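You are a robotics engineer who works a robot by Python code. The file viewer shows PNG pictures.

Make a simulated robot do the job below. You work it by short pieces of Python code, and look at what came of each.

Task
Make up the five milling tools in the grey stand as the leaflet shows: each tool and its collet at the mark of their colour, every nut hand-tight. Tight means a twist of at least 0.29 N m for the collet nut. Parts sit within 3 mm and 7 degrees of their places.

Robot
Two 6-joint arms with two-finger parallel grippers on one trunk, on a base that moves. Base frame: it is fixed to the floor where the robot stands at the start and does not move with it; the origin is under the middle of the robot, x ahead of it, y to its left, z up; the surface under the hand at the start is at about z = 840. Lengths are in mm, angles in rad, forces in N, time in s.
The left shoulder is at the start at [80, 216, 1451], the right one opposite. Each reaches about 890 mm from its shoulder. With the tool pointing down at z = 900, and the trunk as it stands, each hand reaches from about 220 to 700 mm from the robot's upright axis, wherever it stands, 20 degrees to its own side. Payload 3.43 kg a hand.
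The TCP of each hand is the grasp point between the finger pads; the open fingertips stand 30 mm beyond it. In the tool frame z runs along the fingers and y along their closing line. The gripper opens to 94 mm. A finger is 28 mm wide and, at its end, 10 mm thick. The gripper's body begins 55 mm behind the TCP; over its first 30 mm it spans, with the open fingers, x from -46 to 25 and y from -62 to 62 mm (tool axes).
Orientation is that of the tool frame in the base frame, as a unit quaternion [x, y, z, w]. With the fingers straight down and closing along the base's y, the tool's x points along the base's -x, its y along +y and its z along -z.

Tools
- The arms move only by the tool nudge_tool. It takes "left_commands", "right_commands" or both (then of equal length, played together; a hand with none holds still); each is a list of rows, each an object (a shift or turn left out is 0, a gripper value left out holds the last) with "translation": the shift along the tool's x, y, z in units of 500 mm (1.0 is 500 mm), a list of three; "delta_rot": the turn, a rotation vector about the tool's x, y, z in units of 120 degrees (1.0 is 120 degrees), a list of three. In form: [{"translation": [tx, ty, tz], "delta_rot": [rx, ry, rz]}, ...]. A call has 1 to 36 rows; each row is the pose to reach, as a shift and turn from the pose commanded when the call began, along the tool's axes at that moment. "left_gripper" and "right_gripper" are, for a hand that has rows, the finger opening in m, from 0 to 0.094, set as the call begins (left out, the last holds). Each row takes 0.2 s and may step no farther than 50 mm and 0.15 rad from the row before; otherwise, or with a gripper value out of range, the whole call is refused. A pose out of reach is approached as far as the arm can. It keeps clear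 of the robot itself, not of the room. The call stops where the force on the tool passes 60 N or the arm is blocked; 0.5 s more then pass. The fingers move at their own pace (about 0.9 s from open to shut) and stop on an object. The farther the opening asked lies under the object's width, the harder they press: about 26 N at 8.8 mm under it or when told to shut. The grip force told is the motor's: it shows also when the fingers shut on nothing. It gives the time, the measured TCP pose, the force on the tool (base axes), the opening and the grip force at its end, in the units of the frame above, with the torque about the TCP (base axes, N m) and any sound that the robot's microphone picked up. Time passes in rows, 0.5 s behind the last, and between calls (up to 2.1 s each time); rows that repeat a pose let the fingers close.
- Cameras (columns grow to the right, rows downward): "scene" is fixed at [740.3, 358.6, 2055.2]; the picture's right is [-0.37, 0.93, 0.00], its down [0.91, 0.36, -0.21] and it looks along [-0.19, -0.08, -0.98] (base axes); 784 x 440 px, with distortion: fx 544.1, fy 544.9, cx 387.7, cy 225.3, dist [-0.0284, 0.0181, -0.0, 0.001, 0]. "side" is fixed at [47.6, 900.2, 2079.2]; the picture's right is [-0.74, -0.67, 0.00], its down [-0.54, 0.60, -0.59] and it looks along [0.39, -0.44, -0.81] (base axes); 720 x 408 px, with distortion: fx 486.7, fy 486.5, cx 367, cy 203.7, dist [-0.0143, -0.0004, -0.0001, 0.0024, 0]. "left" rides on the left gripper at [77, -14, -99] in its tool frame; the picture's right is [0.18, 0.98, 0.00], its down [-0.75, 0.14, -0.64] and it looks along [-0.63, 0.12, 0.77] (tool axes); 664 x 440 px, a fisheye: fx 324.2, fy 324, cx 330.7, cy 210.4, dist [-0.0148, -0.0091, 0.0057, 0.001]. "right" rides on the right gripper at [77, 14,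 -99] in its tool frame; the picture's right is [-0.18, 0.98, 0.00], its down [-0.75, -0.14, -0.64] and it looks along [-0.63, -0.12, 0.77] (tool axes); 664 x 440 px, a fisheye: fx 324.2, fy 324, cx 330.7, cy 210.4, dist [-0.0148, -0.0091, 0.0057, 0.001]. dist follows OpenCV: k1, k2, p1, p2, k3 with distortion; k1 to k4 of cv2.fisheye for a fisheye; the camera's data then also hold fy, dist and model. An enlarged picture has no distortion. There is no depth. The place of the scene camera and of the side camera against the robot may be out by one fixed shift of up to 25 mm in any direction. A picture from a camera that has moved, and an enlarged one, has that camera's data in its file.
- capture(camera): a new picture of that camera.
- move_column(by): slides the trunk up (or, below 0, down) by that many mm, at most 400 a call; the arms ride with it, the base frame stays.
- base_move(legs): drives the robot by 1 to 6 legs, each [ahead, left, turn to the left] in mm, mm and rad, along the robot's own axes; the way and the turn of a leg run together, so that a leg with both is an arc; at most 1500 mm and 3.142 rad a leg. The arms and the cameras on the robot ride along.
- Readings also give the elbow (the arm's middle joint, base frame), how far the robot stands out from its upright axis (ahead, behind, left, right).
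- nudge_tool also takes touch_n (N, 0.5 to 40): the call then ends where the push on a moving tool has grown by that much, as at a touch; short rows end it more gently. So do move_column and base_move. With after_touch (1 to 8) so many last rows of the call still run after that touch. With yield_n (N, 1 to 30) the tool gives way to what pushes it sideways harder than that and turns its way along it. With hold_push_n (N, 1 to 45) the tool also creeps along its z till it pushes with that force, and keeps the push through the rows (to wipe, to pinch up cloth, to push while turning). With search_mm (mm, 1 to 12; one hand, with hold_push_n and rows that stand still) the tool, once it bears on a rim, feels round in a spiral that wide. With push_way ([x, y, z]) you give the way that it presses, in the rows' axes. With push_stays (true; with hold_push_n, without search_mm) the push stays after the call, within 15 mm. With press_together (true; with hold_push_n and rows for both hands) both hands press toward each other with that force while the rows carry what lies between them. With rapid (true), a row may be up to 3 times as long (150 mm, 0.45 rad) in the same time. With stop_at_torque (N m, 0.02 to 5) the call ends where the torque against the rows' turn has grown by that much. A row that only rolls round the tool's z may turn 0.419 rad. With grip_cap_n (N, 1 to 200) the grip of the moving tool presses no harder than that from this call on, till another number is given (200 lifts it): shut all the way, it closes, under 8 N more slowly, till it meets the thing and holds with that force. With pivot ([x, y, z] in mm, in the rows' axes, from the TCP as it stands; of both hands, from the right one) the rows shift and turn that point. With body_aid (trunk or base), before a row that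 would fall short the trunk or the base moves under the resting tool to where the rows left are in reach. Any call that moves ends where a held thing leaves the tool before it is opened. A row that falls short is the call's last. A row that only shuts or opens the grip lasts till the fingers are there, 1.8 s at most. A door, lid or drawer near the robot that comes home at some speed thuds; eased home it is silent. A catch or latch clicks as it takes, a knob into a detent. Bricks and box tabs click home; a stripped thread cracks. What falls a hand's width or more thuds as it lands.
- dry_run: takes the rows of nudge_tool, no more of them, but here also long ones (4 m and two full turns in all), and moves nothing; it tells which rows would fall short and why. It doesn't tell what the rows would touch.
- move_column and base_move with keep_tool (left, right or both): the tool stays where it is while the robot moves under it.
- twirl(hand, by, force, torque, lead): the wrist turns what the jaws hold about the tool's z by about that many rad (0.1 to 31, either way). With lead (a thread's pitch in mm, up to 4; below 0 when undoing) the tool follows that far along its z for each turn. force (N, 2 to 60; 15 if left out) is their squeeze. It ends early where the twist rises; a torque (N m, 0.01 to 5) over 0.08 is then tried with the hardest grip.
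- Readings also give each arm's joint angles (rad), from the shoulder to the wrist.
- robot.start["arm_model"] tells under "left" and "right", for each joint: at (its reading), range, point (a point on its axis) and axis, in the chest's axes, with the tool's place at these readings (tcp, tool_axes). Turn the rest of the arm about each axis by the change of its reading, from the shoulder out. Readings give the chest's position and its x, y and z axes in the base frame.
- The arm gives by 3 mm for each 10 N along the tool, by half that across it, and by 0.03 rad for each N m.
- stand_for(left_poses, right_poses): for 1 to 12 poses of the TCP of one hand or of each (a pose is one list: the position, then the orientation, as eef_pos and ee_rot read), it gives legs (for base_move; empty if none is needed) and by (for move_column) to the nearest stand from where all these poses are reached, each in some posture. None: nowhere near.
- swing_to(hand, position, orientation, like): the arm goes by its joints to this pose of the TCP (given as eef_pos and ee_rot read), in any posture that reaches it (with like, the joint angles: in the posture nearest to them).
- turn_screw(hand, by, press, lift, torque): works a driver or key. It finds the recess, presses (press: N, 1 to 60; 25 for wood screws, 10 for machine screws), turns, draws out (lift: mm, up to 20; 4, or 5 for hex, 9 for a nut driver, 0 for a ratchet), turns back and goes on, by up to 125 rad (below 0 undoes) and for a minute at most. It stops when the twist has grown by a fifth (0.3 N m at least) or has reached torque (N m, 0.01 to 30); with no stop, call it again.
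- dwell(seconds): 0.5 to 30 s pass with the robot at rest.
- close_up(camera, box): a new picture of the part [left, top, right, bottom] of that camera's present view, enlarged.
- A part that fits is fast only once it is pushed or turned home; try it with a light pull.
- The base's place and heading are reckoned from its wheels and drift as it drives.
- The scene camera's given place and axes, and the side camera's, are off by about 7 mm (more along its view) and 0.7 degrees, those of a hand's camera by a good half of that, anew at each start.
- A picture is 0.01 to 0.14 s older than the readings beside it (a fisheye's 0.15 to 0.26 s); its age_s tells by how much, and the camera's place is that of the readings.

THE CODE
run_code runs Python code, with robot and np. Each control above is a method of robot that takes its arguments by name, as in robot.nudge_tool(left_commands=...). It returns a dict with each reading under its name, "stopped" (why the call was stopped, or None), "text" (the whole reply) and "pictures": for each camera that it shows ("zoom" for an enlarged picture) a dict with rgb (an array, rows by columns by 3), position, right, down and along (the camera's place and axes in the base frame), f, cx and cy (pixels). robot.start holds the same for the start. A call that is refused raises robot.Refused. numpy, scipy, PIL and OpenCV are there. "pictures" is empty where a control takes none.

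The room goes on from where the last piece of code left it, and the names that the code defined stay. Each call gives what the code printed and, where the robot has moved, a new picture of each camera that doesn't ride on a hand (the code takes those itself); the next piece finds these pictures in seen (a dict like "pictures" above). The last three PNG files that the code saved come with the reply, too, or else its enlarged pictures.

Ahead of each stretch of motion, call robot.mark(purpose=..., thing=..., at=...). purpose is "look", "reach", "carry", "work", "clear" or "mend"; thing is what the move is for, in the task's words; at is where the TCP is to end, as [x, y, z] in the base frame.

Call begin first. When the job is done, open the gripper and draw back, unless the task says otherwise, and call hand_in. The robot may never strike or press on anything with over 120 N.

Request:
begin()

```text
The code runs in /workdir/runs/start0.
t: 0.0
left_eef_pos: [413.3, 505.1, 999.6]
left_ee_rot: [0.0, 1.0, 0.0, 0.001]
left_wrist_force: [-0.1, 0.3, 0.9]
left_ft_torque: [0.01, -0.04, 0.01]
left_finger_gap: 94.2
left_grasp_force: 0.0
left_joint angles: [0.719, 0.281, 0.0, 1.698, 0.0, -1.979, -0.719]
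left_elbow: [183.8, 307.3, 1113.8]
right_eef_pos: [664.2, -426.1, 1087.1]
right_ee_rot: [-0.001, 1.0, 0.0, 0.0]
right_wrist_force: [0.2, -0.5, -0.5]
right_ft_torque: [0.0, -0.02, 0.02]
right_finger_gap: 94.0
right_grasp_force: 0.1
right_joint angles: [0.346, 0.881, 0.0, 0.941, 0.0, -1.824, -0.346]
right_elbow: [364.4, -316.4, 1247.7]
trunk travel left (down, up): [-783.0, 57.0]
robot x, y, heading: [-1.3, -1.4, 0.005]
stands out: [712.0, 332.0, 569.0, 488.0]
chest position: [0.7, -0.1, 1449.9]
chest axes: [[1.0, 0.0, -0.0003], [0.0, 1.0, 0.0], [0.0003, 0.0, 1.0]]
at 0 s; pictures: scene, side
```

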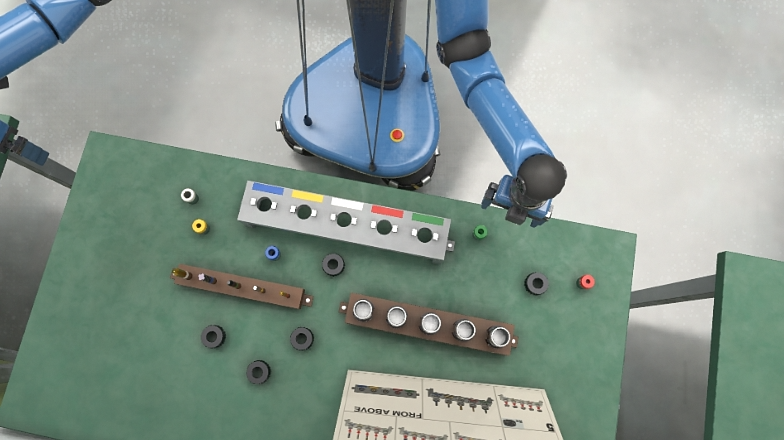

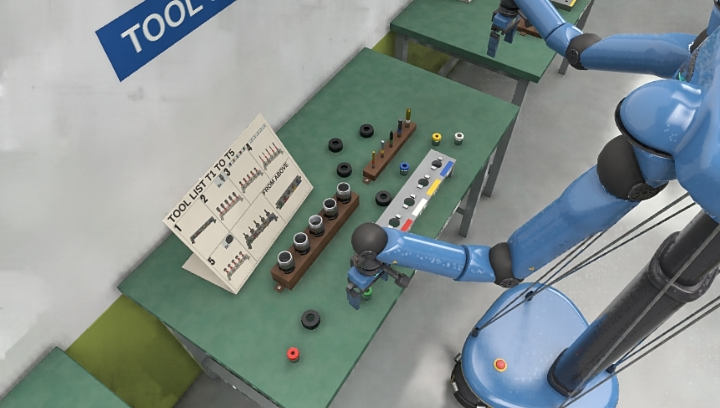

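```python
from PIL import Image
import json
def save(p,name,scale=1):
    im=Image.fromarray(p['rgb'])
    if scale!=1: im=im.resize((int(im.width*scale),int(im.height*scale)),Image.LANCZOS)
    im.save(name)
print({k:(v if k not in('pictures',) else {a:{c:(d if c!='rgb' else d.shape) for c,d in b.items()} for a,b in v.items()}) for k,v in robot.start.items()})
r=robot.close_up(camera='side',box=[150,100,330,300]); save(r['pictures']['zoom'],'a.png')
print({c:(d if c!='rgb' else d.shape) for c,d in r['pictures']['zoom'].items()})
r=robot.close_up(camera='scene',box=[320,350,580,440]); save(r['pictures']['zoom'],'b.png')
r=robot.capture(camera='left'); save(r['pictures']['left'],'c.png')
```

```text
{'stopped': None, 'text': 't: 0.0\nleft_eef_pos: [413.3, 505.1, 999.6]\nleft_ee_rot: [0.0, 1.0, 0.0, 0.001]\nleft_wrist_force: [-0.1, 0.3, 0.9]\nleft_ft_torque: [0.01, -0.04, 0.01]\nleft_finger_gap: 94.2\nleft_grasp_force: 0.0\nleft_joint angles: [0.719, 0.281, 0.0, 1.698, 0.0, -1.979, -0.719]\nleft_elbow: [183.8, 307.3, 1113.8]\nright_eef_pos: [664.2, -426.1, 1087.1]\nright_ee_rot: [-0.001, 1.0, 0.0, 0.0]\nright_wrist_force: [0.2, -0.5, -0.5]\nright_ft_torque: [0.0, -0.02, 0.02]\nright_finger_gap: 94.0\nright_grasp_force: 0.1\nright_joint angles: [0.346, 0.881, 0.0, 0.941, 0.0, -1.824, -0.346]\nright_elbow: [364.4, -316.4, 1247.7]\ntrunk travel left (down, up): [-783.0, 57.0]\nrobot x, y, heading: [-1.3, -1.4, 0.005]\nstands out: [712.0, 332.0, 569.0, 488.0]\nchest position: [0.7, -0.1, 1449.9]\nchest axes: [[1.0, 0.0, -0.0003], [0.0, 1.0, 0.0], [0.0003, 0.0, 1.0]]', 't': 0.0, 'left_eef_pos': [413.3, 505.1, 999.6], 'left_ee_rot': [0.0, 1.0, 0.0, 0.001], 'left_wrist_force': [-0.1, 0.3, 0.9], 'left_ft_torque': [0.01, -0.04, 0.01], 'left_finger_gap': 94.2, 'left_grasp_force': 0.0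, 'left_joint angles': [0.719, 0.281, 0.0, 1.698, 0.0, -1.979, -0.719], 'left_elbow': [183.8, 307.3, 1113.8], 'right_eef_pos': [664.2, -426.1, 1087.1], 'right_ee_rot': [-0.001, 1.0, 0.0, 0.0], 'right_wrist_force': [0.2, -0.5, -0.5], 'right_ft_torque': [0.0, -0.02, 0.02], 'right_finger_gap': 94.0, 'right_grasp_force': 0.1, 'right_joint angles': [0.346, 0.881, 0.0, 0.941, 0.0, -1.824, -0.346], 'right_elbow': [364.4, -316.4, 1247.7], 'trunk travel left (down, up)': [-783.0, 57.0], 'robot x, y, heading': [-1.3, -1.4, 0.005], 'stands out': [712.0, 332.0, 569.0, 488.0], 'chest position': [0.7, -0.1, 1449.9], 'chest axes': [[1.0, 0.0, -0.0003], [0.0, 1.0, 0.0], [0.0003, 0.0, 1.0]], 'pictures': {'scene': {'position': array([ 740.3,  358.6, 2055.2]), 'right': array([-0.367 ,  0.9302,  0.    ]), 'down': array([ 0.9097,  0.3589, -0.2092]), 'along': array([-0.1946, -0.0768, -0.9779]), 'f': 544.1, 'cx': 387.7, 'cy': 225.3, 'fy': 544.9, 'dist': array([-0.0284,  0.0181, -0.    ,  0.001 ,  0.    ]), 'model': 'radial', 'age_s': 0.026, 'rgb': (440, 784, 3)}, 'right': {'position': array([ 586.1, -411.9, 1187.1]), 'right': array([ 0.1836,  0.983 , -0.0016]), 'down': array([ 0.7544, -0.1398,  0.6413]), 'along': array([ 0.6302, -0.1189, -0.7673]), 'f': 324.2, 'cx': 330.7, 'cy': 210.4, 'fy': 324.0, 'dist': array([-0.0148, -0.0091,  0.0057,  0.001 ]), 'model': 'fisheye', 'age_s': 0.21, 'rgb': (440, 664, 3)}, 'left': {'position': array([ 335.7,  492.3, 1098.7]), 'right': array([-0.1844,  0.9828,  0.0014]), 'down': array([0.7541, 0.1406, 0.6415]), 'along': array([ 0.6304,  0.1194, -0.7671]), 'f': 324.2, 'cx': 330.7, 'cy': 210.4, 'fy': 324.0, 'dist': array([-0.0148, -0.0091,  0.0057,  0.001 ]), 'model': 'fisheye', 'age_s': 0.191, 'rgb': (440, 664, 3)}, 'side': {'position': array([  47.6,  900.2, 2079.2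]), 'right': array([-0.7438, -0.6684,  0.    ]), 'down': array([-0.5413,  0.6023, -0.5867]), 'along': array([ 0.3922, -0.4364, -0.8098]), 'f': 486.7, 'cx': 367.0, 'cy': 203.7, 'fy': 486.5, 'dist': array([-0.0143, -0.0004, -0.0001,  0.0024,  0.    ]), 'model': 'radial', 'age_s': 0.034, 'rgb': (408, 720, 3)}}, 'arm_model': {'left': {'at': [0.71908, 0.28047, 0.0, 1.69786, 0.0, -1.97851, -0.71908], 'range': [[-1.8675, 1.8675], [-1.15192, 2.16421], [0.0, 0.0], [0.03491, 2.56563], [-2.86234, 2.86234], [-2.00713, 2.00713], [-3.00197, 3.00197]], 'point': [[79.6, 215.6, 102.1], [79.6, 215.6, 0.2], [102.3, 235.4, -104.2], [182.0, 305.1, -337.8], [263.2, 376.3, -331.4], [412.3, 506.8, -245.8], [412.4, 506.8, -315.8]], 'axis': [[-0.0003, 0.0, 1.0], [0.6587, -0.7524, 0.0002], [0.0, 0.0, 0.0], [0.6587, -0.7524, 0.0002], [-0.6907, -0.6047, -0.3966], [0.6587, -0.7524, 0.0001], [-0.0002, 0.0, 1.0]], 'slides': [False, False, False, False, False, False, False], 'tcp': [412.4, 506.8, -450.8], 'tool_axes': [[-1.0, 0.0, -0.0002], [0.0, 1.0, 0.0], [0.0002, 0.0, -1.0]]}, 'right': {'at': [0.34592, 0.88174, 0.0, 0.94126, 0.0, -1.823, -0.34592], 'range': [[-1.8675, 1.8675], [-1.15192, 2.16421], [0.0, 0.0], [0.03491, 2.56563], [-2.86234, 2.86234], [-2.00713, 2.00713], [-3.00197, 3.00197]], 'point': [[79.6, -215.6, 102.1], [79.6, -215.6, 0.2], [158.6, -244.1, -68.9], [365.0, -318.5, -201.6], [466.2, -354.9, -212.0], [663.0, -425.8, -158.1], [663.0, -425.8, -228.1]], 'axis': [[0.0003, 0.0, -1.0], [-0.339, -0.9408, -0.0001], [0.0, 0.0, 0.0], [-0.339, -0.9408, -0.0001], [0.9109, -0.3283, 0.2498], [-0.339, -0.9408, -0.0001], [0.0003, 0.0, -1.0]], 'slides': [False, False, False, False, False, False, False], 'tcp': [663.0, -425.8, -363.1], 'tool_axes': [[-1.0, 0.0, -0.0003], [0.0, 1.0, 0.0], [0.0003, 0.0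, -1.0]]}}}
{'position': array([  47.6,  900.2, 2079.2]), 'right': array([-0.7438, -0.6684,  0.    ]), 'down': array([-0.5413,  0.6023, -0.5867]), 'along': array([ 0.3922, -0.4364, -0.8098]), 'f': 995.1, 'cx': 621.1, 'cy': 213.2, 'age_s': 0.034, 'rgb': (411, 720, 3)}
at 0 s; pictures: a.png, b.png, c.png
```

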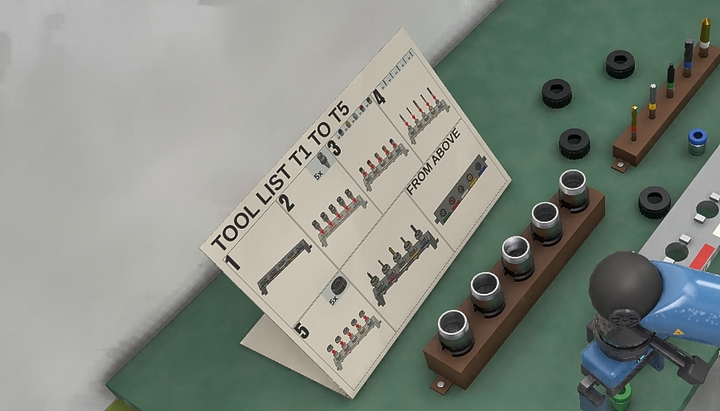

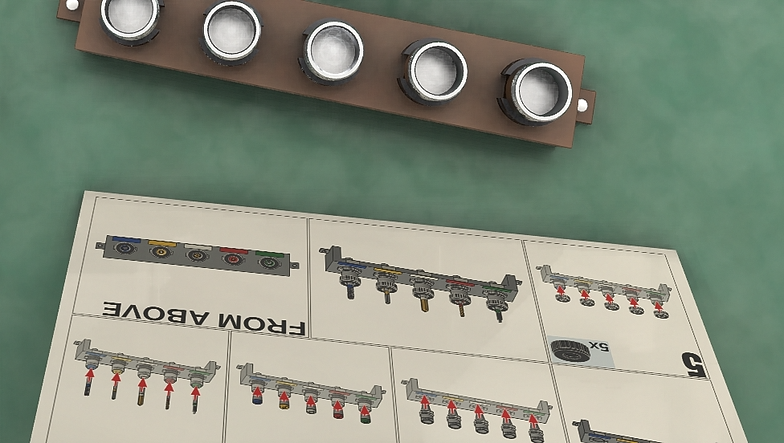

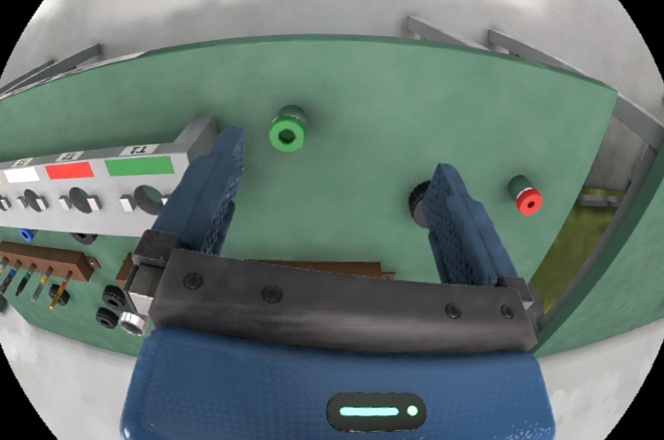

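```python
import cv2
def zoom(cam,box,name=None,rot=0):
    r=robot.close_up(camera=cam,box=box); p=r['pictures']['zoom']
    if name:
        im=Image.fromarray(p['rgb'])
        if rot: im=im.rotate(rot,expand=True)
        im.save(name)
    return p
z1=zoom('side',[160,160,280,240],'a.png')
z2=zoom('side',[200,110,320,190],'b.png')
z3=zoom('side',[190,210,310,295],'c.png')
```

```text
at 0 s; pictures: a.png, b.png, c.png
```

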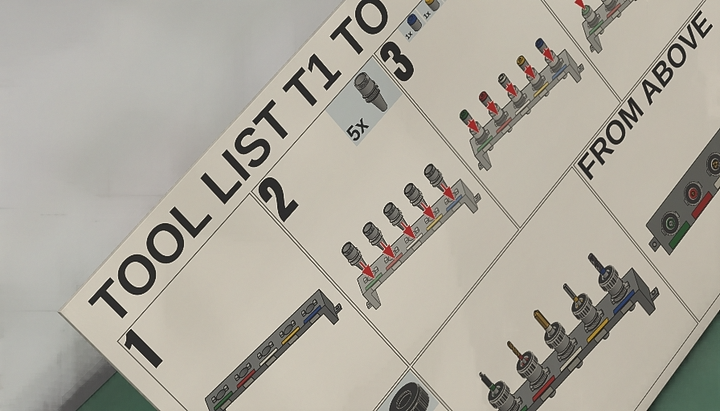

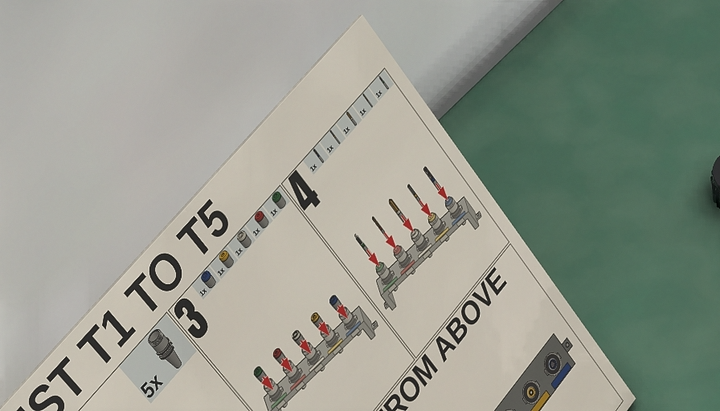

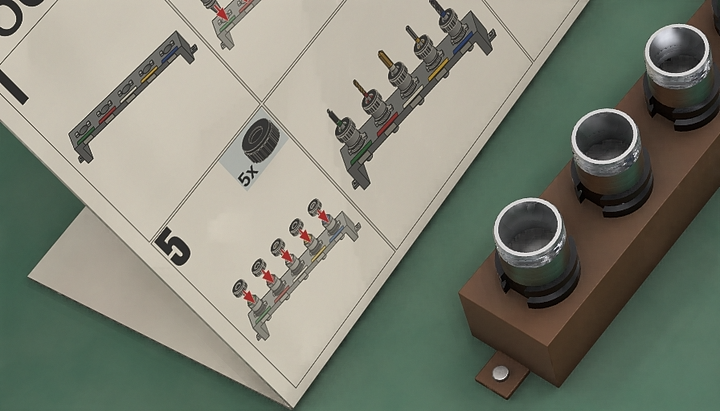

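```python
z1=zoom('scene',[230,170,350,240],'a.png')
z2=zoom('scene',[340,190,470,270],'b.png')
z3=zoom('scene',[165,250,320,320],'c.png')
```

```text
at 0 s; pictures: a.png, b.png, c.png
```

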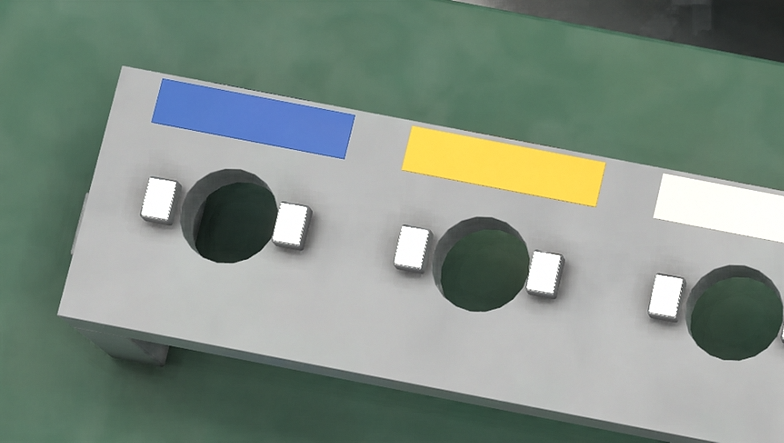

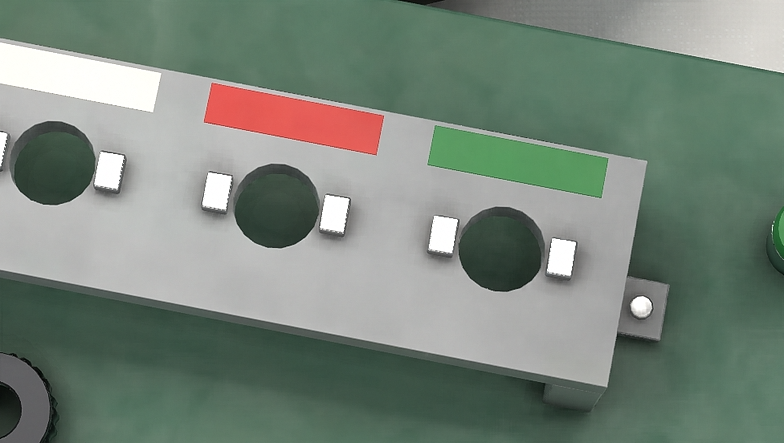

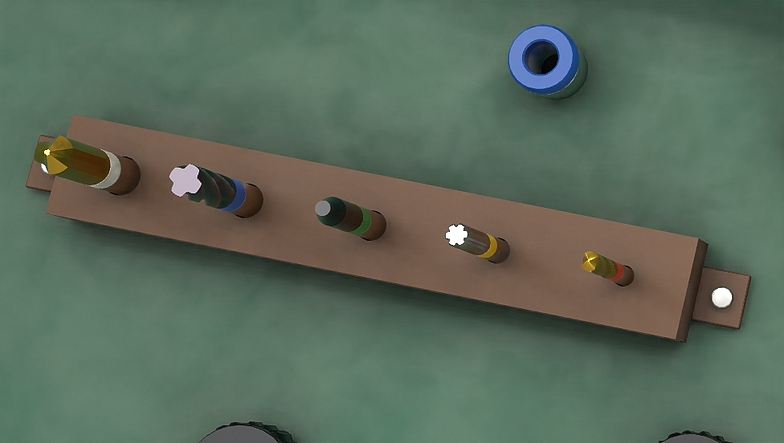

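```python
z4=zoom('side',[355,100,475,190],'a.png')
z5=zoom('side',[265,175,385,295],'b.png')
z6=zoom('side',[365,145,465,240],'c.png')
```

```text
at 0 s; pictures: a.png, b.png, c.png
```

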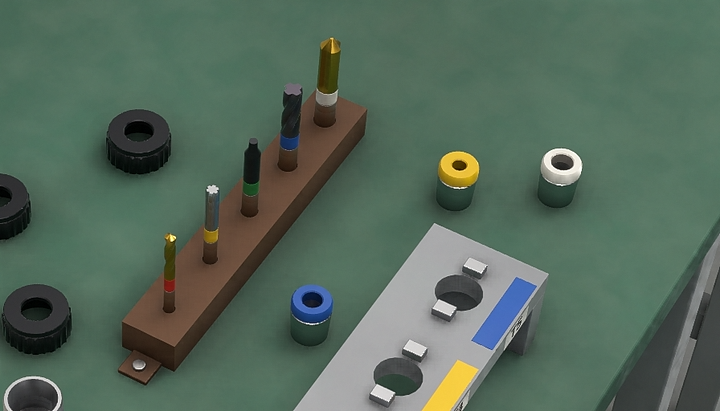

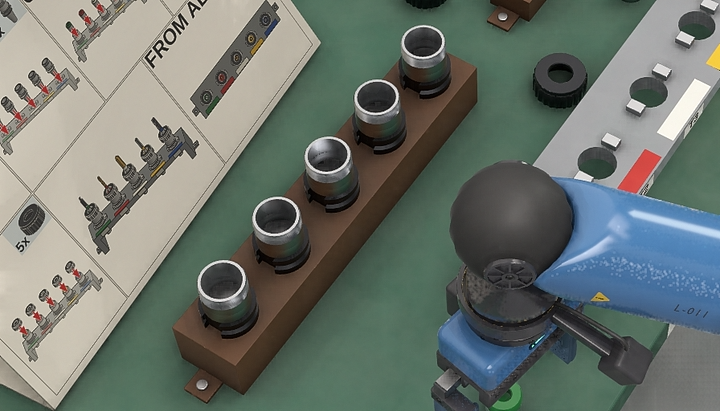

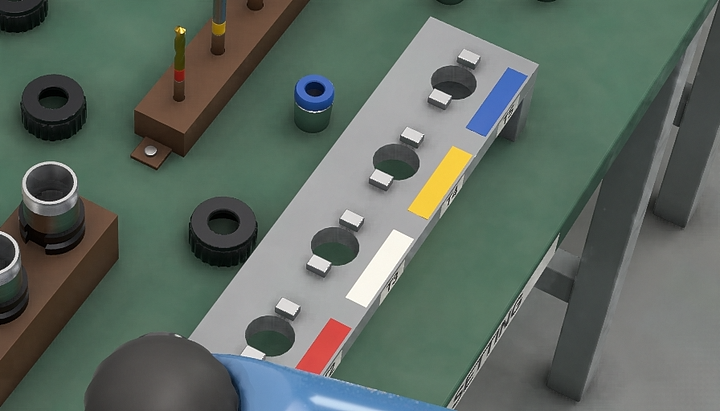

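```python
z7=zoom('scene',[338,285,428,340],'a.png')
z8=zoom('scene',[435,305,525,360],'b.png')
z9=zoom('side',[270,225,325,285],'c.png')
```

```text
at 0 s; pictures: a.png, b.png, c.png
```

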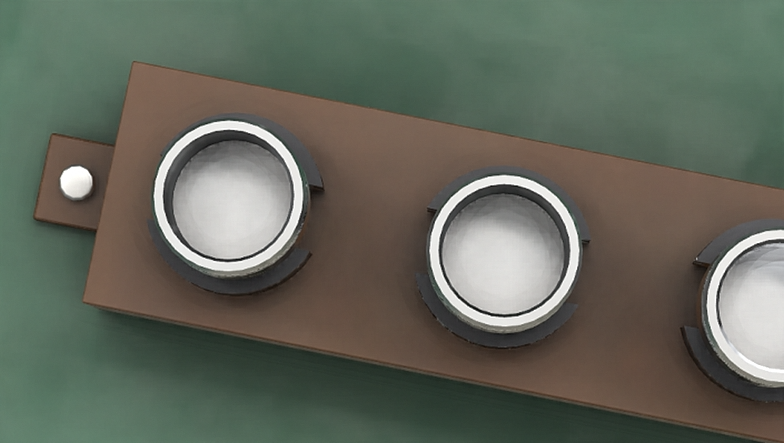

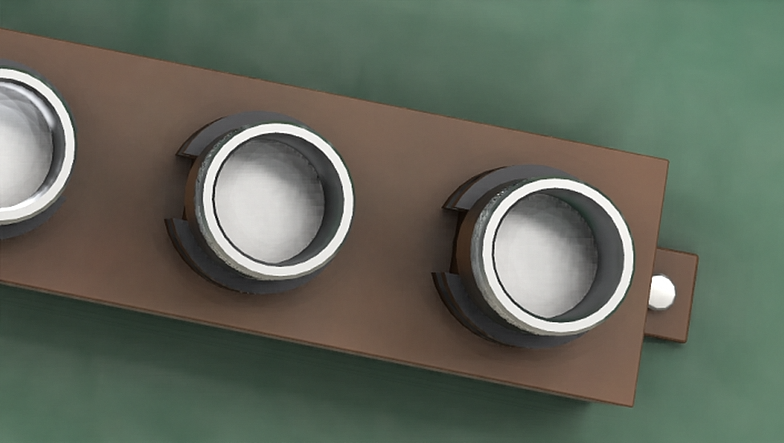

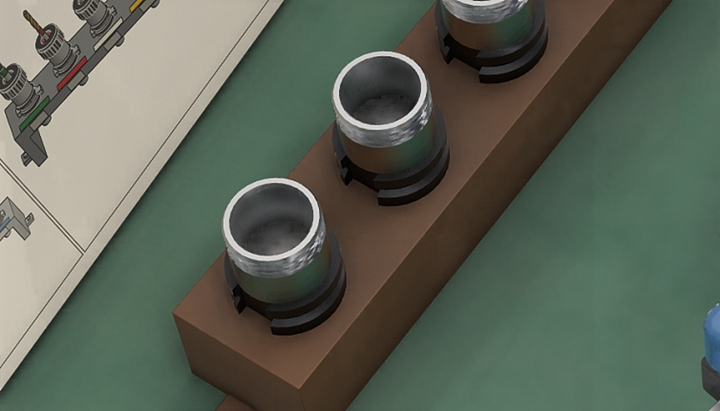

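```python
from scipy.spatial.transform import Rotation as Rot
from scipy.optimize import least_squares
np.set_printoptions(precision=2,suppress=True,linewidth=160)
def camR(p): return np.stack([p['right'],p['down'],p['along']],1)  # cam->base
def ray(p,u,v):
    m=p.get('model'); fx=p['f']; fy=p.get('fy',fx)
    K=np.array([[fx,0,p['cx']],[0,fy,p['cy']],[0,0,1.]])
    if m=='fisheye':
        xd,yd=(u-p['cx'])/fx,(v-p['cy'])/fy; rd=np.hypot(xd,yd); k=p['dist']; th=rd
        for _ in range(20): th=rd/(1+k[0]*th**2+k[1]*th**4+k[2]*th**6+k[3]*th**8)
        d=np.array([np.sin(th)*xd/max(rd,1e-9),np.sin(th)*yd/max(rd,1e-9),np.cos(th)])
    elif m=='radial':
        x,y=cv2.undistortPoints(np.array([[[u,v]]],float),K,np.array(p['dist'],float))[0,0]; d=np.array([x,y,1])
    else: d=np.array([(u-p['cx'])/fx,(v-p['cy'])/fy,1])
    d=camR(p)@d
    return np.array(p['position'],float),d/np.linalg.norm(d)
def proj(p,X):
    X=np.atleast_2d(X); c=(X-p['position'])@camR(p); m=p.get('model'); fx=p['f']; fy=p.get('fy',fx)
    if m=='fisheye':
        r=np.hypot(c[:,0],c[:,1]); th=np.arctan2(r,c[:,2]); k=p['dist']
        td=th*(1+k[0]*th**2+k[1]*th**4+k[2]*th**6+k[3]*th**8); x=c[:,0]/r*td; y=c[:,1]/r*td
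    else:
        x=c[:,0]/c[:,2]; y=c[:,1]/c[:,2]
        if m=='radial':
            k1,k2,p1,p2,k3=p['dist']; r2=x*x+y*y; g=1+k1*r2+k2*r2**2+k3*r2**3
            x,y=x*g+2*p1*x*y+p2*(r2+2*x*x), y*g+p1*(r2+2*y*y)+2*p2*x*y
    return np.stack([fx*x+p['cx'],fy*y+p['cy']],1)
def onz(p,u,v,z):
    o,d=ray(p,u,v); return o+d*(z-o[2])/d[2]
def tri(*obs):
    A=np.zeros((3,3)); b=np.zeros(3); rs=[ray(*o) for o in obs]
    for o,d in rs: M=np.eye(3)-np.outer(d,d); A+=M; b+=M@o
    X=np.linalg.solve(A,b)
    return X,[round(float(np.linalg.norm(np.cross(X-o,d))),1) for o,d in rs]
S0=robot.start['pictures']
print('stand corner far-blue',tri((z1,58,316),(z6,431,16)))
print('stand corner near-blue',tri((z1,122,66),(z6,538,65)))
print('hole blue',tri((z1,229,216),(z6,453,82)))
print('hole yellow',tri((z1,481,264),(z6,396,162)))
print('hole white',tri((z1,735,312),(z6,334,246)))
print('hole red',tri((z2,276,206),(z6,269,336)))
print('holder1',tri((z7,229,196),(z5,423,46)))
print('holder2',tri((z7,505,250),(z5,377,99)))
print('holder4',tri((z8,278,199),(z5,276,218)))
print('holder5',tri((z8,558,255),(z5,222,282)))
print('screw rack',tri((z8,661,292),(z5,202,384)))
print('tool screw',tri((z3,722,297),(z4,139,365)))
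print('tool white',tri((z3,47,152),(z4,331,39)))
print('tool blue',tri((z3,185,180),(z4,292,89)))
print('tool green',tri((z3,323,208),(z4,253,141)))
print('tool yel',tri((z3,456,235),(z4,212,189)))
print('tool red',tri((z3,590,260),(z4,171,236)))
print('collet blue',tri((z3,541,57),(z4,311,299)))
print('table corner',tri((S0['scene'],91,131),(S0['side'],519,101)))
print('collet red',tri((S0['scene'],587.5,281.5),(S0['side'],293,352),(S0['left'],530,203)))
print('collet green',tri((S0['scene'],481,231),(S0['left'],287,135)))
```

```text
stand corner far-blue (array([617.16, -47.61, 887.95]), [2.0, 2.0])
stand corner near-blue (array([527.33, -63.71, 887.34]), [0.6, 0.6])
hole blue (array([563.51,  -5.56, 889.97]), [1.0, 1.0])
hole yellow (array([547.37,  83.67, 892.04]), [1.0, 1.0])
hole white (array([531.7 , 173.3 , 895.61]), [0.6, 0.6])
hole red (array([516.35, 261.56, 896.81]), [0.4, 0.4])
holder1 (array([697.56, 285.57, 925.98]), [1.6, 1.6])
holder2 (array([684.52, 355.97, 931.3 ]), [1.8, 1.8])
holder4 (array([659.51, 496.23, 935.15]), [1.2, 1.2])
holder5 (array([646.92, 565.91, 937.38]), [1.1, 1.1])
screw rack (array([638.23, 613.1 , 842.03]), [0.9, 0.9])
tool screw (array([720.4 , 156.74, 828.39]), [2.1, 2.1])
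tool white (array([ 769.89, -112.64,  925.47]), [2.2, 2.2])
tool blue (array([759.49, -54.94, 922.83]), [2.0, 2.0])
tool green (array([748.83,   2.16, 919.41]), [2.3, 2.3])
tool yel (array([738.78,  58.99, 921.41]), [2.2, 2.2])
tool red (array([727.7 , 115.9 , 927.07]), [2.5, 2.5])
collet blue (array([653.35,  45.02, 856.63]), [1.4, 1.4])
table corner (array([ 542.81, -483.85,  844.63]), [4.6, 4.6])
collet red (array([463.6 , 716.11, 881.87]), [2.0, 4.3, 4.1])
collet green (array([445.28, 471.34, 883.04]), [9.4, 9.4])
at 0 s; pictures: none, as the robot has not moved
```

```python
r=robot.capture(camera='right'); PR0=r['pictures']['right']; save(PR0,'a.png',1.5)
zl1=zoom('left',[0,110,230,260],'b.png')
zl2=zoom('left',[0,220,180,340],'c.png')
print({k:v for k,v in zl1.items() if k!='rgb'})
print({k:v for k,v in zl2.items() if k!='rgb'})
```

```text
{'position': array([ 335.7,  492.3, 1098.7]), 'right': array([-0.18,  0.98,  0.  ]), 'down': array([0.75, 0.14, 0.64]), 'along': array([ 0.63,  0.12, -0.77]), 'f': 443.6, 'cx': 806.7, 'cy': 396.9, 'age_s': 0.191}
{'position': array([ 335.7,  492.3, 1098.7]), 'right': array([-0.18,  0.98,  0.  ]), 'down': array([0.75, 0.14, 0.64]), 'along': array([ 0.63,  0.12, -0.77]), 'f': 472.5, 'cx': 901.8, 'cy': 147.4, 'age_s': 0.191}
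at 0 s; pictures: a.png, b.png, c.png
```

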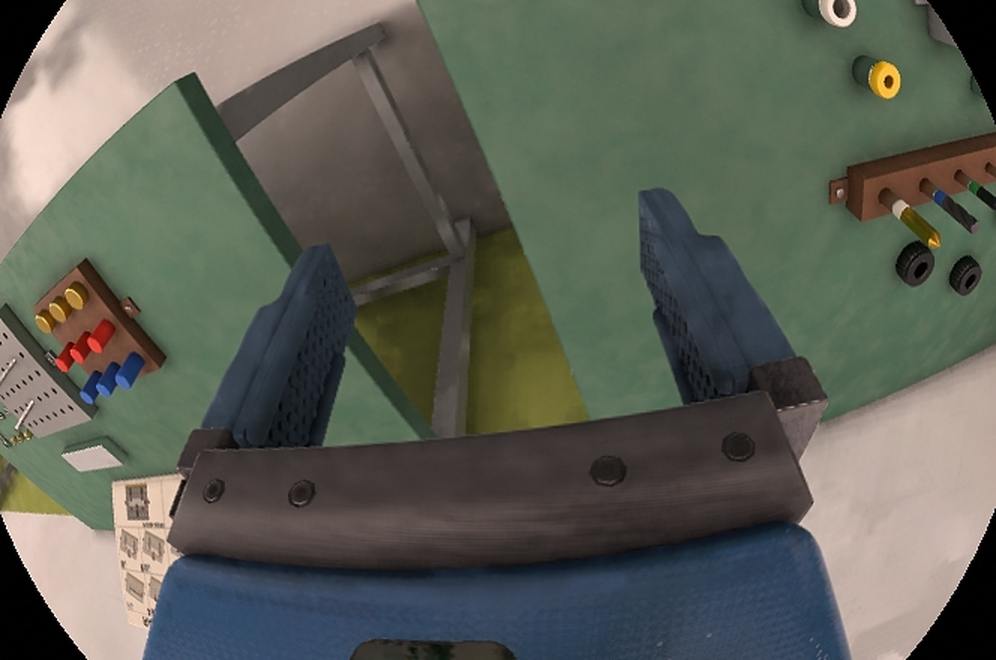

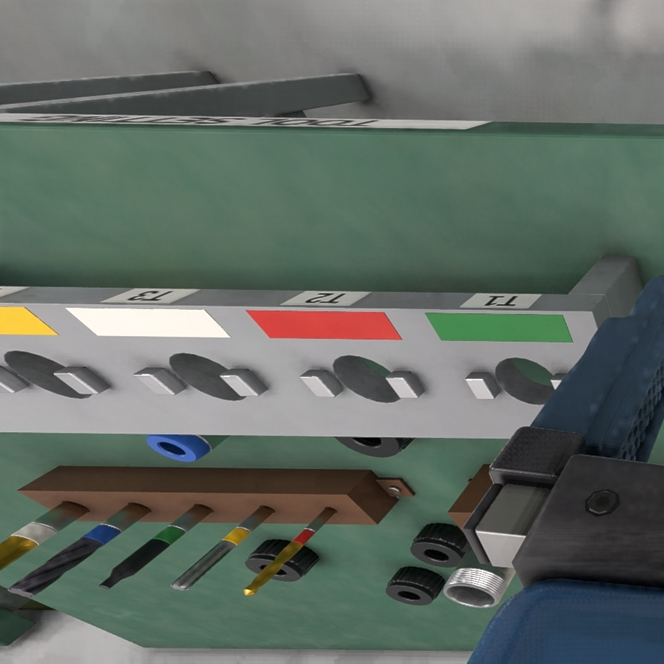

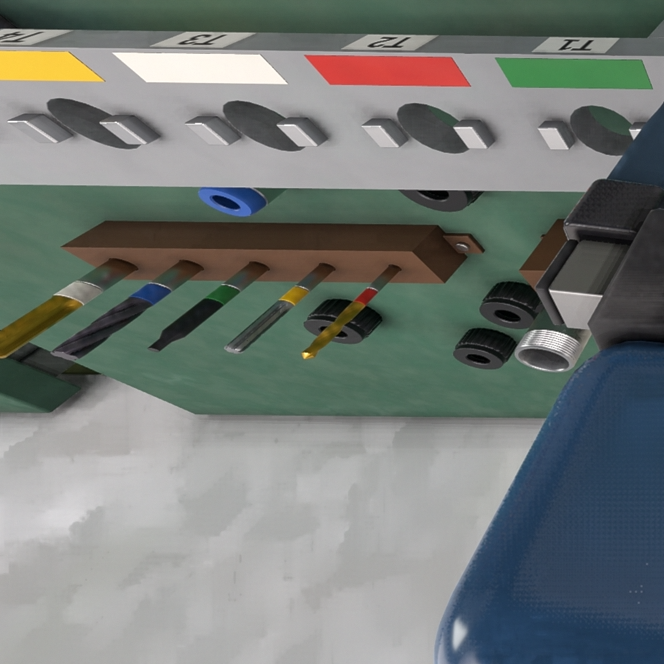

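```python
from PIL import ImageDraw
def quad(p,seed,tol=38):
    """corners of the flat colour patch around seed (subpixel)"""
    im=cv2.GaussianBlur(p['rgb'],(0,0),0.8).astype(np.float32)
    u,v=int(round(seed[0])),int(round(seed[1])); c=np.median(im[v-2:v+3,u-2:u+3].reshape(-1,3),0)
    d=np.linalg.norm(im-c,axis=2); m=(d<tol).astype(np.uint8)
    m=cv2.morphologyEx(m,cv2.MORPH_OPEN,np.ones((3,3),np.uint8))
    n,lab=cv2.connectedComponents(m); m=(lab==lab[v,u]).astype(np.uint8)
    cn=max(cv2.findContours(m,cv2.RETR_EXTERNAL,cv2.CHAIN_APPROX_NONE)[0],key=len)
    h=cv2.convexHull(cn)
    for e in np.linspace(0.005,0.08,40):
        q=cv2.approxPolyDP(h,e*cv2.arcLength(h,True),True)[:,0].astype(float)
        if len(q)==4: break
    else: return None
    from scipy.ndimage import map_coordinates
    cen=q.mean(0); L=[]
    for i in range(4):
        a,b=q[i],q[(i+1)%4]; t=(b-a)/np.linalg.norm(b-a); nn=np.array([t[1],-t[0]])
        if nn@(a-cen)<0: nn=-nn
        pts=[]
        for s in np.linspace(0.15,0.85,30):
            x=a+(b-a)*s; ks=np.arange(-4,6.01,0.25); xy=x[None]+ks[:,None]*nn
            pr=map_coordinates(d,[xy[:,1],xy[:,0]],order=1); lo=pr[:4].mean(); hi=pr[-4:].mean()
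            j=np.argmax(pr>(lo+hi)/2)
            if j>0: k=ks[j-1]+0.25*((lo+hi)/2-pr[j-1])/(pr[j]-pr[j-1]); pts.append(x+k*nn)
        vx,vy,x0,y0=cv2.fitLine(np.array(pts,np.float32),cv2.DIST_HUBER,0,0.01,0.01).ravel()
        L.append(np.cross([x0,y0,1],[x0+vx,y0+vy,1]))
    Q=[np.cross(L[i-1].astype(float),L[i].astype(float)) for i in range(4)]
    return np.array([x[:2]/x[2] for x in Q])
OBS=[]
def addobs(cam,p,name,u,v,sig=1.0,epoch=0):
    o,d=ray(p,u,v); R=camR(p)
    U,_,Vt=np.linalg.svd(R); Rn=U@Vt
    OBS.append(dict(cam=cam,P=o,R=Rn,d=np.linalg.solve(R,d),name=name,sig=sig/p['f'],epoch=epoch))
def zoomat(cam,X,half,name=None):
    p=robot.capture(camera=cam)['pictures'][cam]; u,v=proj(p,X)[0]; H,W=p['rgb'].shape[:2]
    hw=half; hh=half*(H/W if cam in('scene','side') else 1)
    l=int(np.clip(u-hw,0,W-2*hw)); t=int(np.clip(v-hh,0,H-2*hh))
    return zoom(cam,[l,t,int(l+2*hw),int(t+2*hh)],name)
COL=['green','red','white','yellow','blue']
A=np.array([np.cos(0.175),np.sin(0.175),0]); B=np.array([-np.sin(0.175),np.cos(0.175),0]); Z=np.array([0,0,1.])
def addlabel(cam,p,col,seed,epoch=0,sig=1.0,tol=38):
    q=quad(p,seed,tol)
    if q is None: print('fail',cam,col); return
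    W=np.array([onz(p,u,v,893) for u,v in q]); c=W.mean(0)
    for w,(u,v) in zip(W,q):
        addobs(cam,p,f"lab_{col}_{int((w-c)@A>0)}{int((w-c)@B>0)}",u,v,sig,epoch)
    print(cam,col,c,np.ptp(W@A).round(1),np.ptp(W@B).round(1))
for p,col,s in [(z1,'blue',(253,118)),(z1,'yellow',(503,166)),(z2,'red',(293,118)),(z2,'green',(517,161))]: addlabel('scene',p,col,s)
for p,col,s in [(z6,'blue',(497,102)),(z6,'yellow',(441,182)),(z6,'white',(380,267))]: addlabel('side',p,col,s)
zz=zoom('scene',[290,180,410,248]); s=proj(zz,onz(S0['scene'],347,204,893))[0]; addlabel('scene',zz,'white',s)
for col,s in [('white',(148,323)),('red',(324,325)),('green',(499,327))]: addlabel('left',zl1,col,s,tol=30)
zr1=zoom('right',[520,0,664,210],'a.png')
za=zoom('scene',[165,175,285,245],'b.png')
zb=zoom('scene',[460,215,610,300],'c.png')
```

```text
scene blue [529.33 -10.52 893.  ] 16.9 69.8
scene yellow [512.87  77.93 893.  ] 17.0 69.8
scene red [480.46 254.95 893.  ] 17.0 69.8
scene green [464.23 343.58 893.  ] 16.8 69.9
side blue [526.93 -10.84 893.  ] 16.7 69.1
side yellow [512.07  76.67 893.  ] 17.0 68.9
side white [497.23 164.31 893.  ] 17.2 68.9
scene white [496.58 166.39 893.  ] 17.1 69.6
left white [517.97 173.03 893.  ] 17.3 71.0
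left red [502.72 263.69 893.  ] 17.3 71.3
left green [487.44 354.65 893.  ] 17.1 71.8
at 0 s; pictures: a.png, b.png, c.png
```

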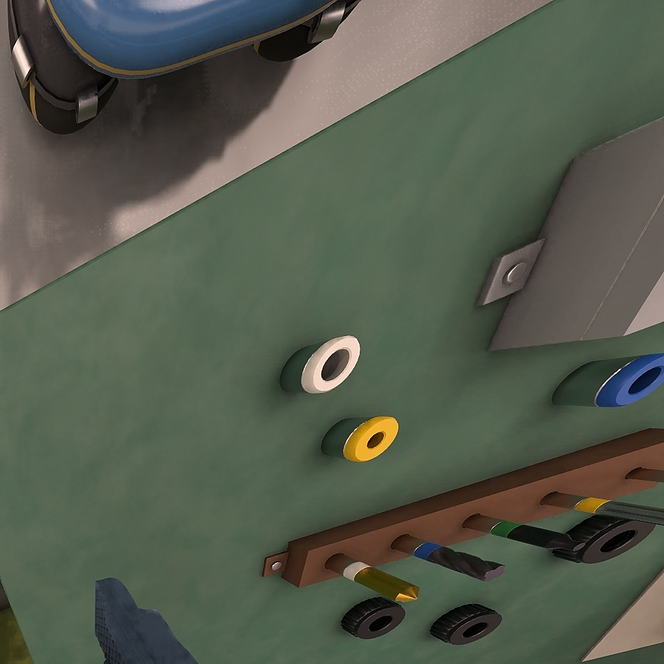

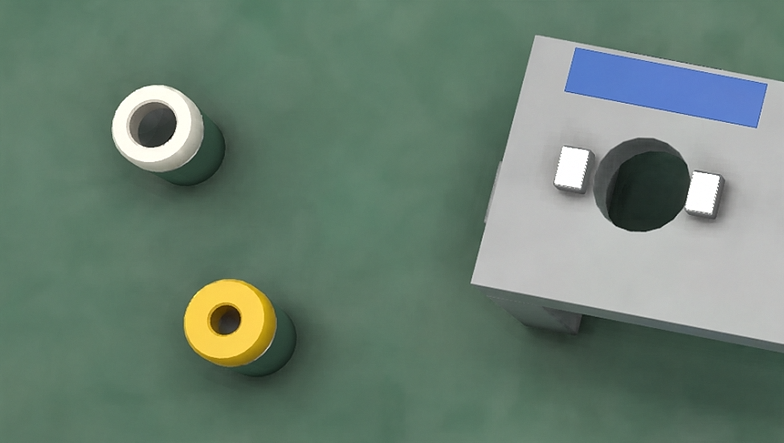

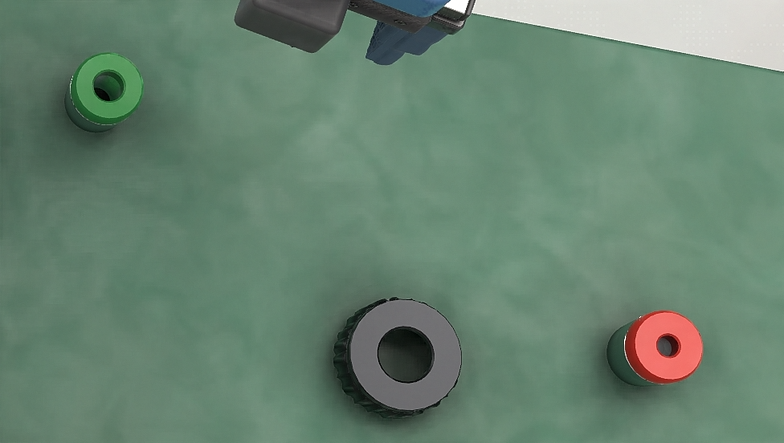

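```python
zc=zoom('scene',[190,315,330,392],'a.png')
zd=zoom('side',[275,295,385,370],'b.png')
ze=zoom('left',[255,95,325,165]); zf=zoom('left',[490,160,560,230])
Image.fromarray(np.hstack([ze['rgb'],zf['rgb']])).save('c.png')
```

```text
at 0 s; pictures: a.png, b.png, c.png
```

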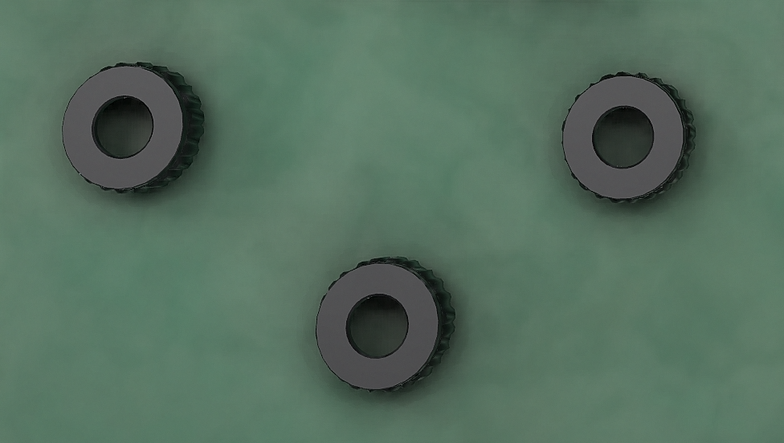

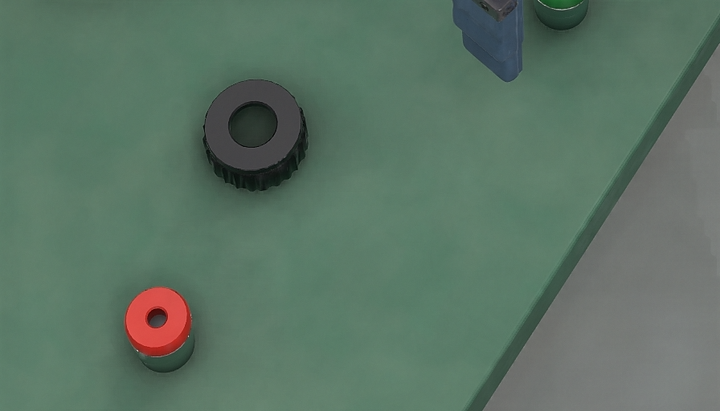

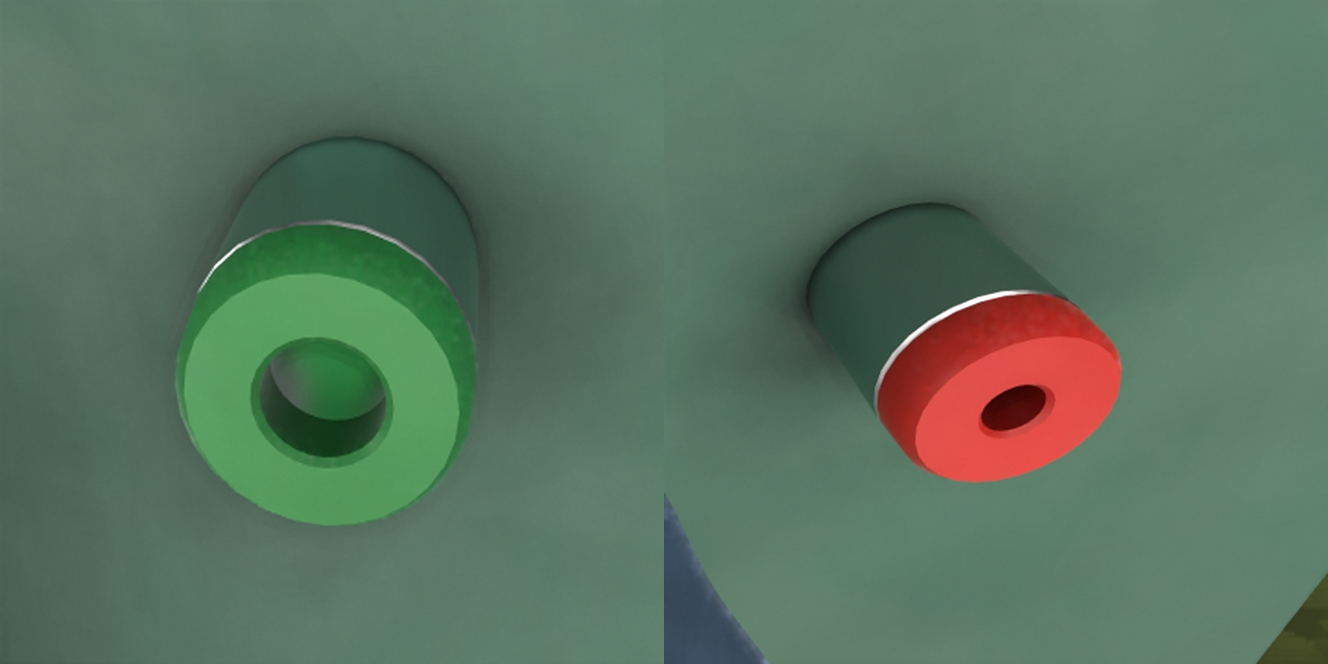

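```python
zg=zoom('side',[320,118,400,210],'a.png')
zh=zoom('scene',[255,240,355,290],'b.png')
zi=zoom('right',[540,90,664,214],'c.png')
```

```text
at 0 s; pictures: a.png, b.png, c.png
```

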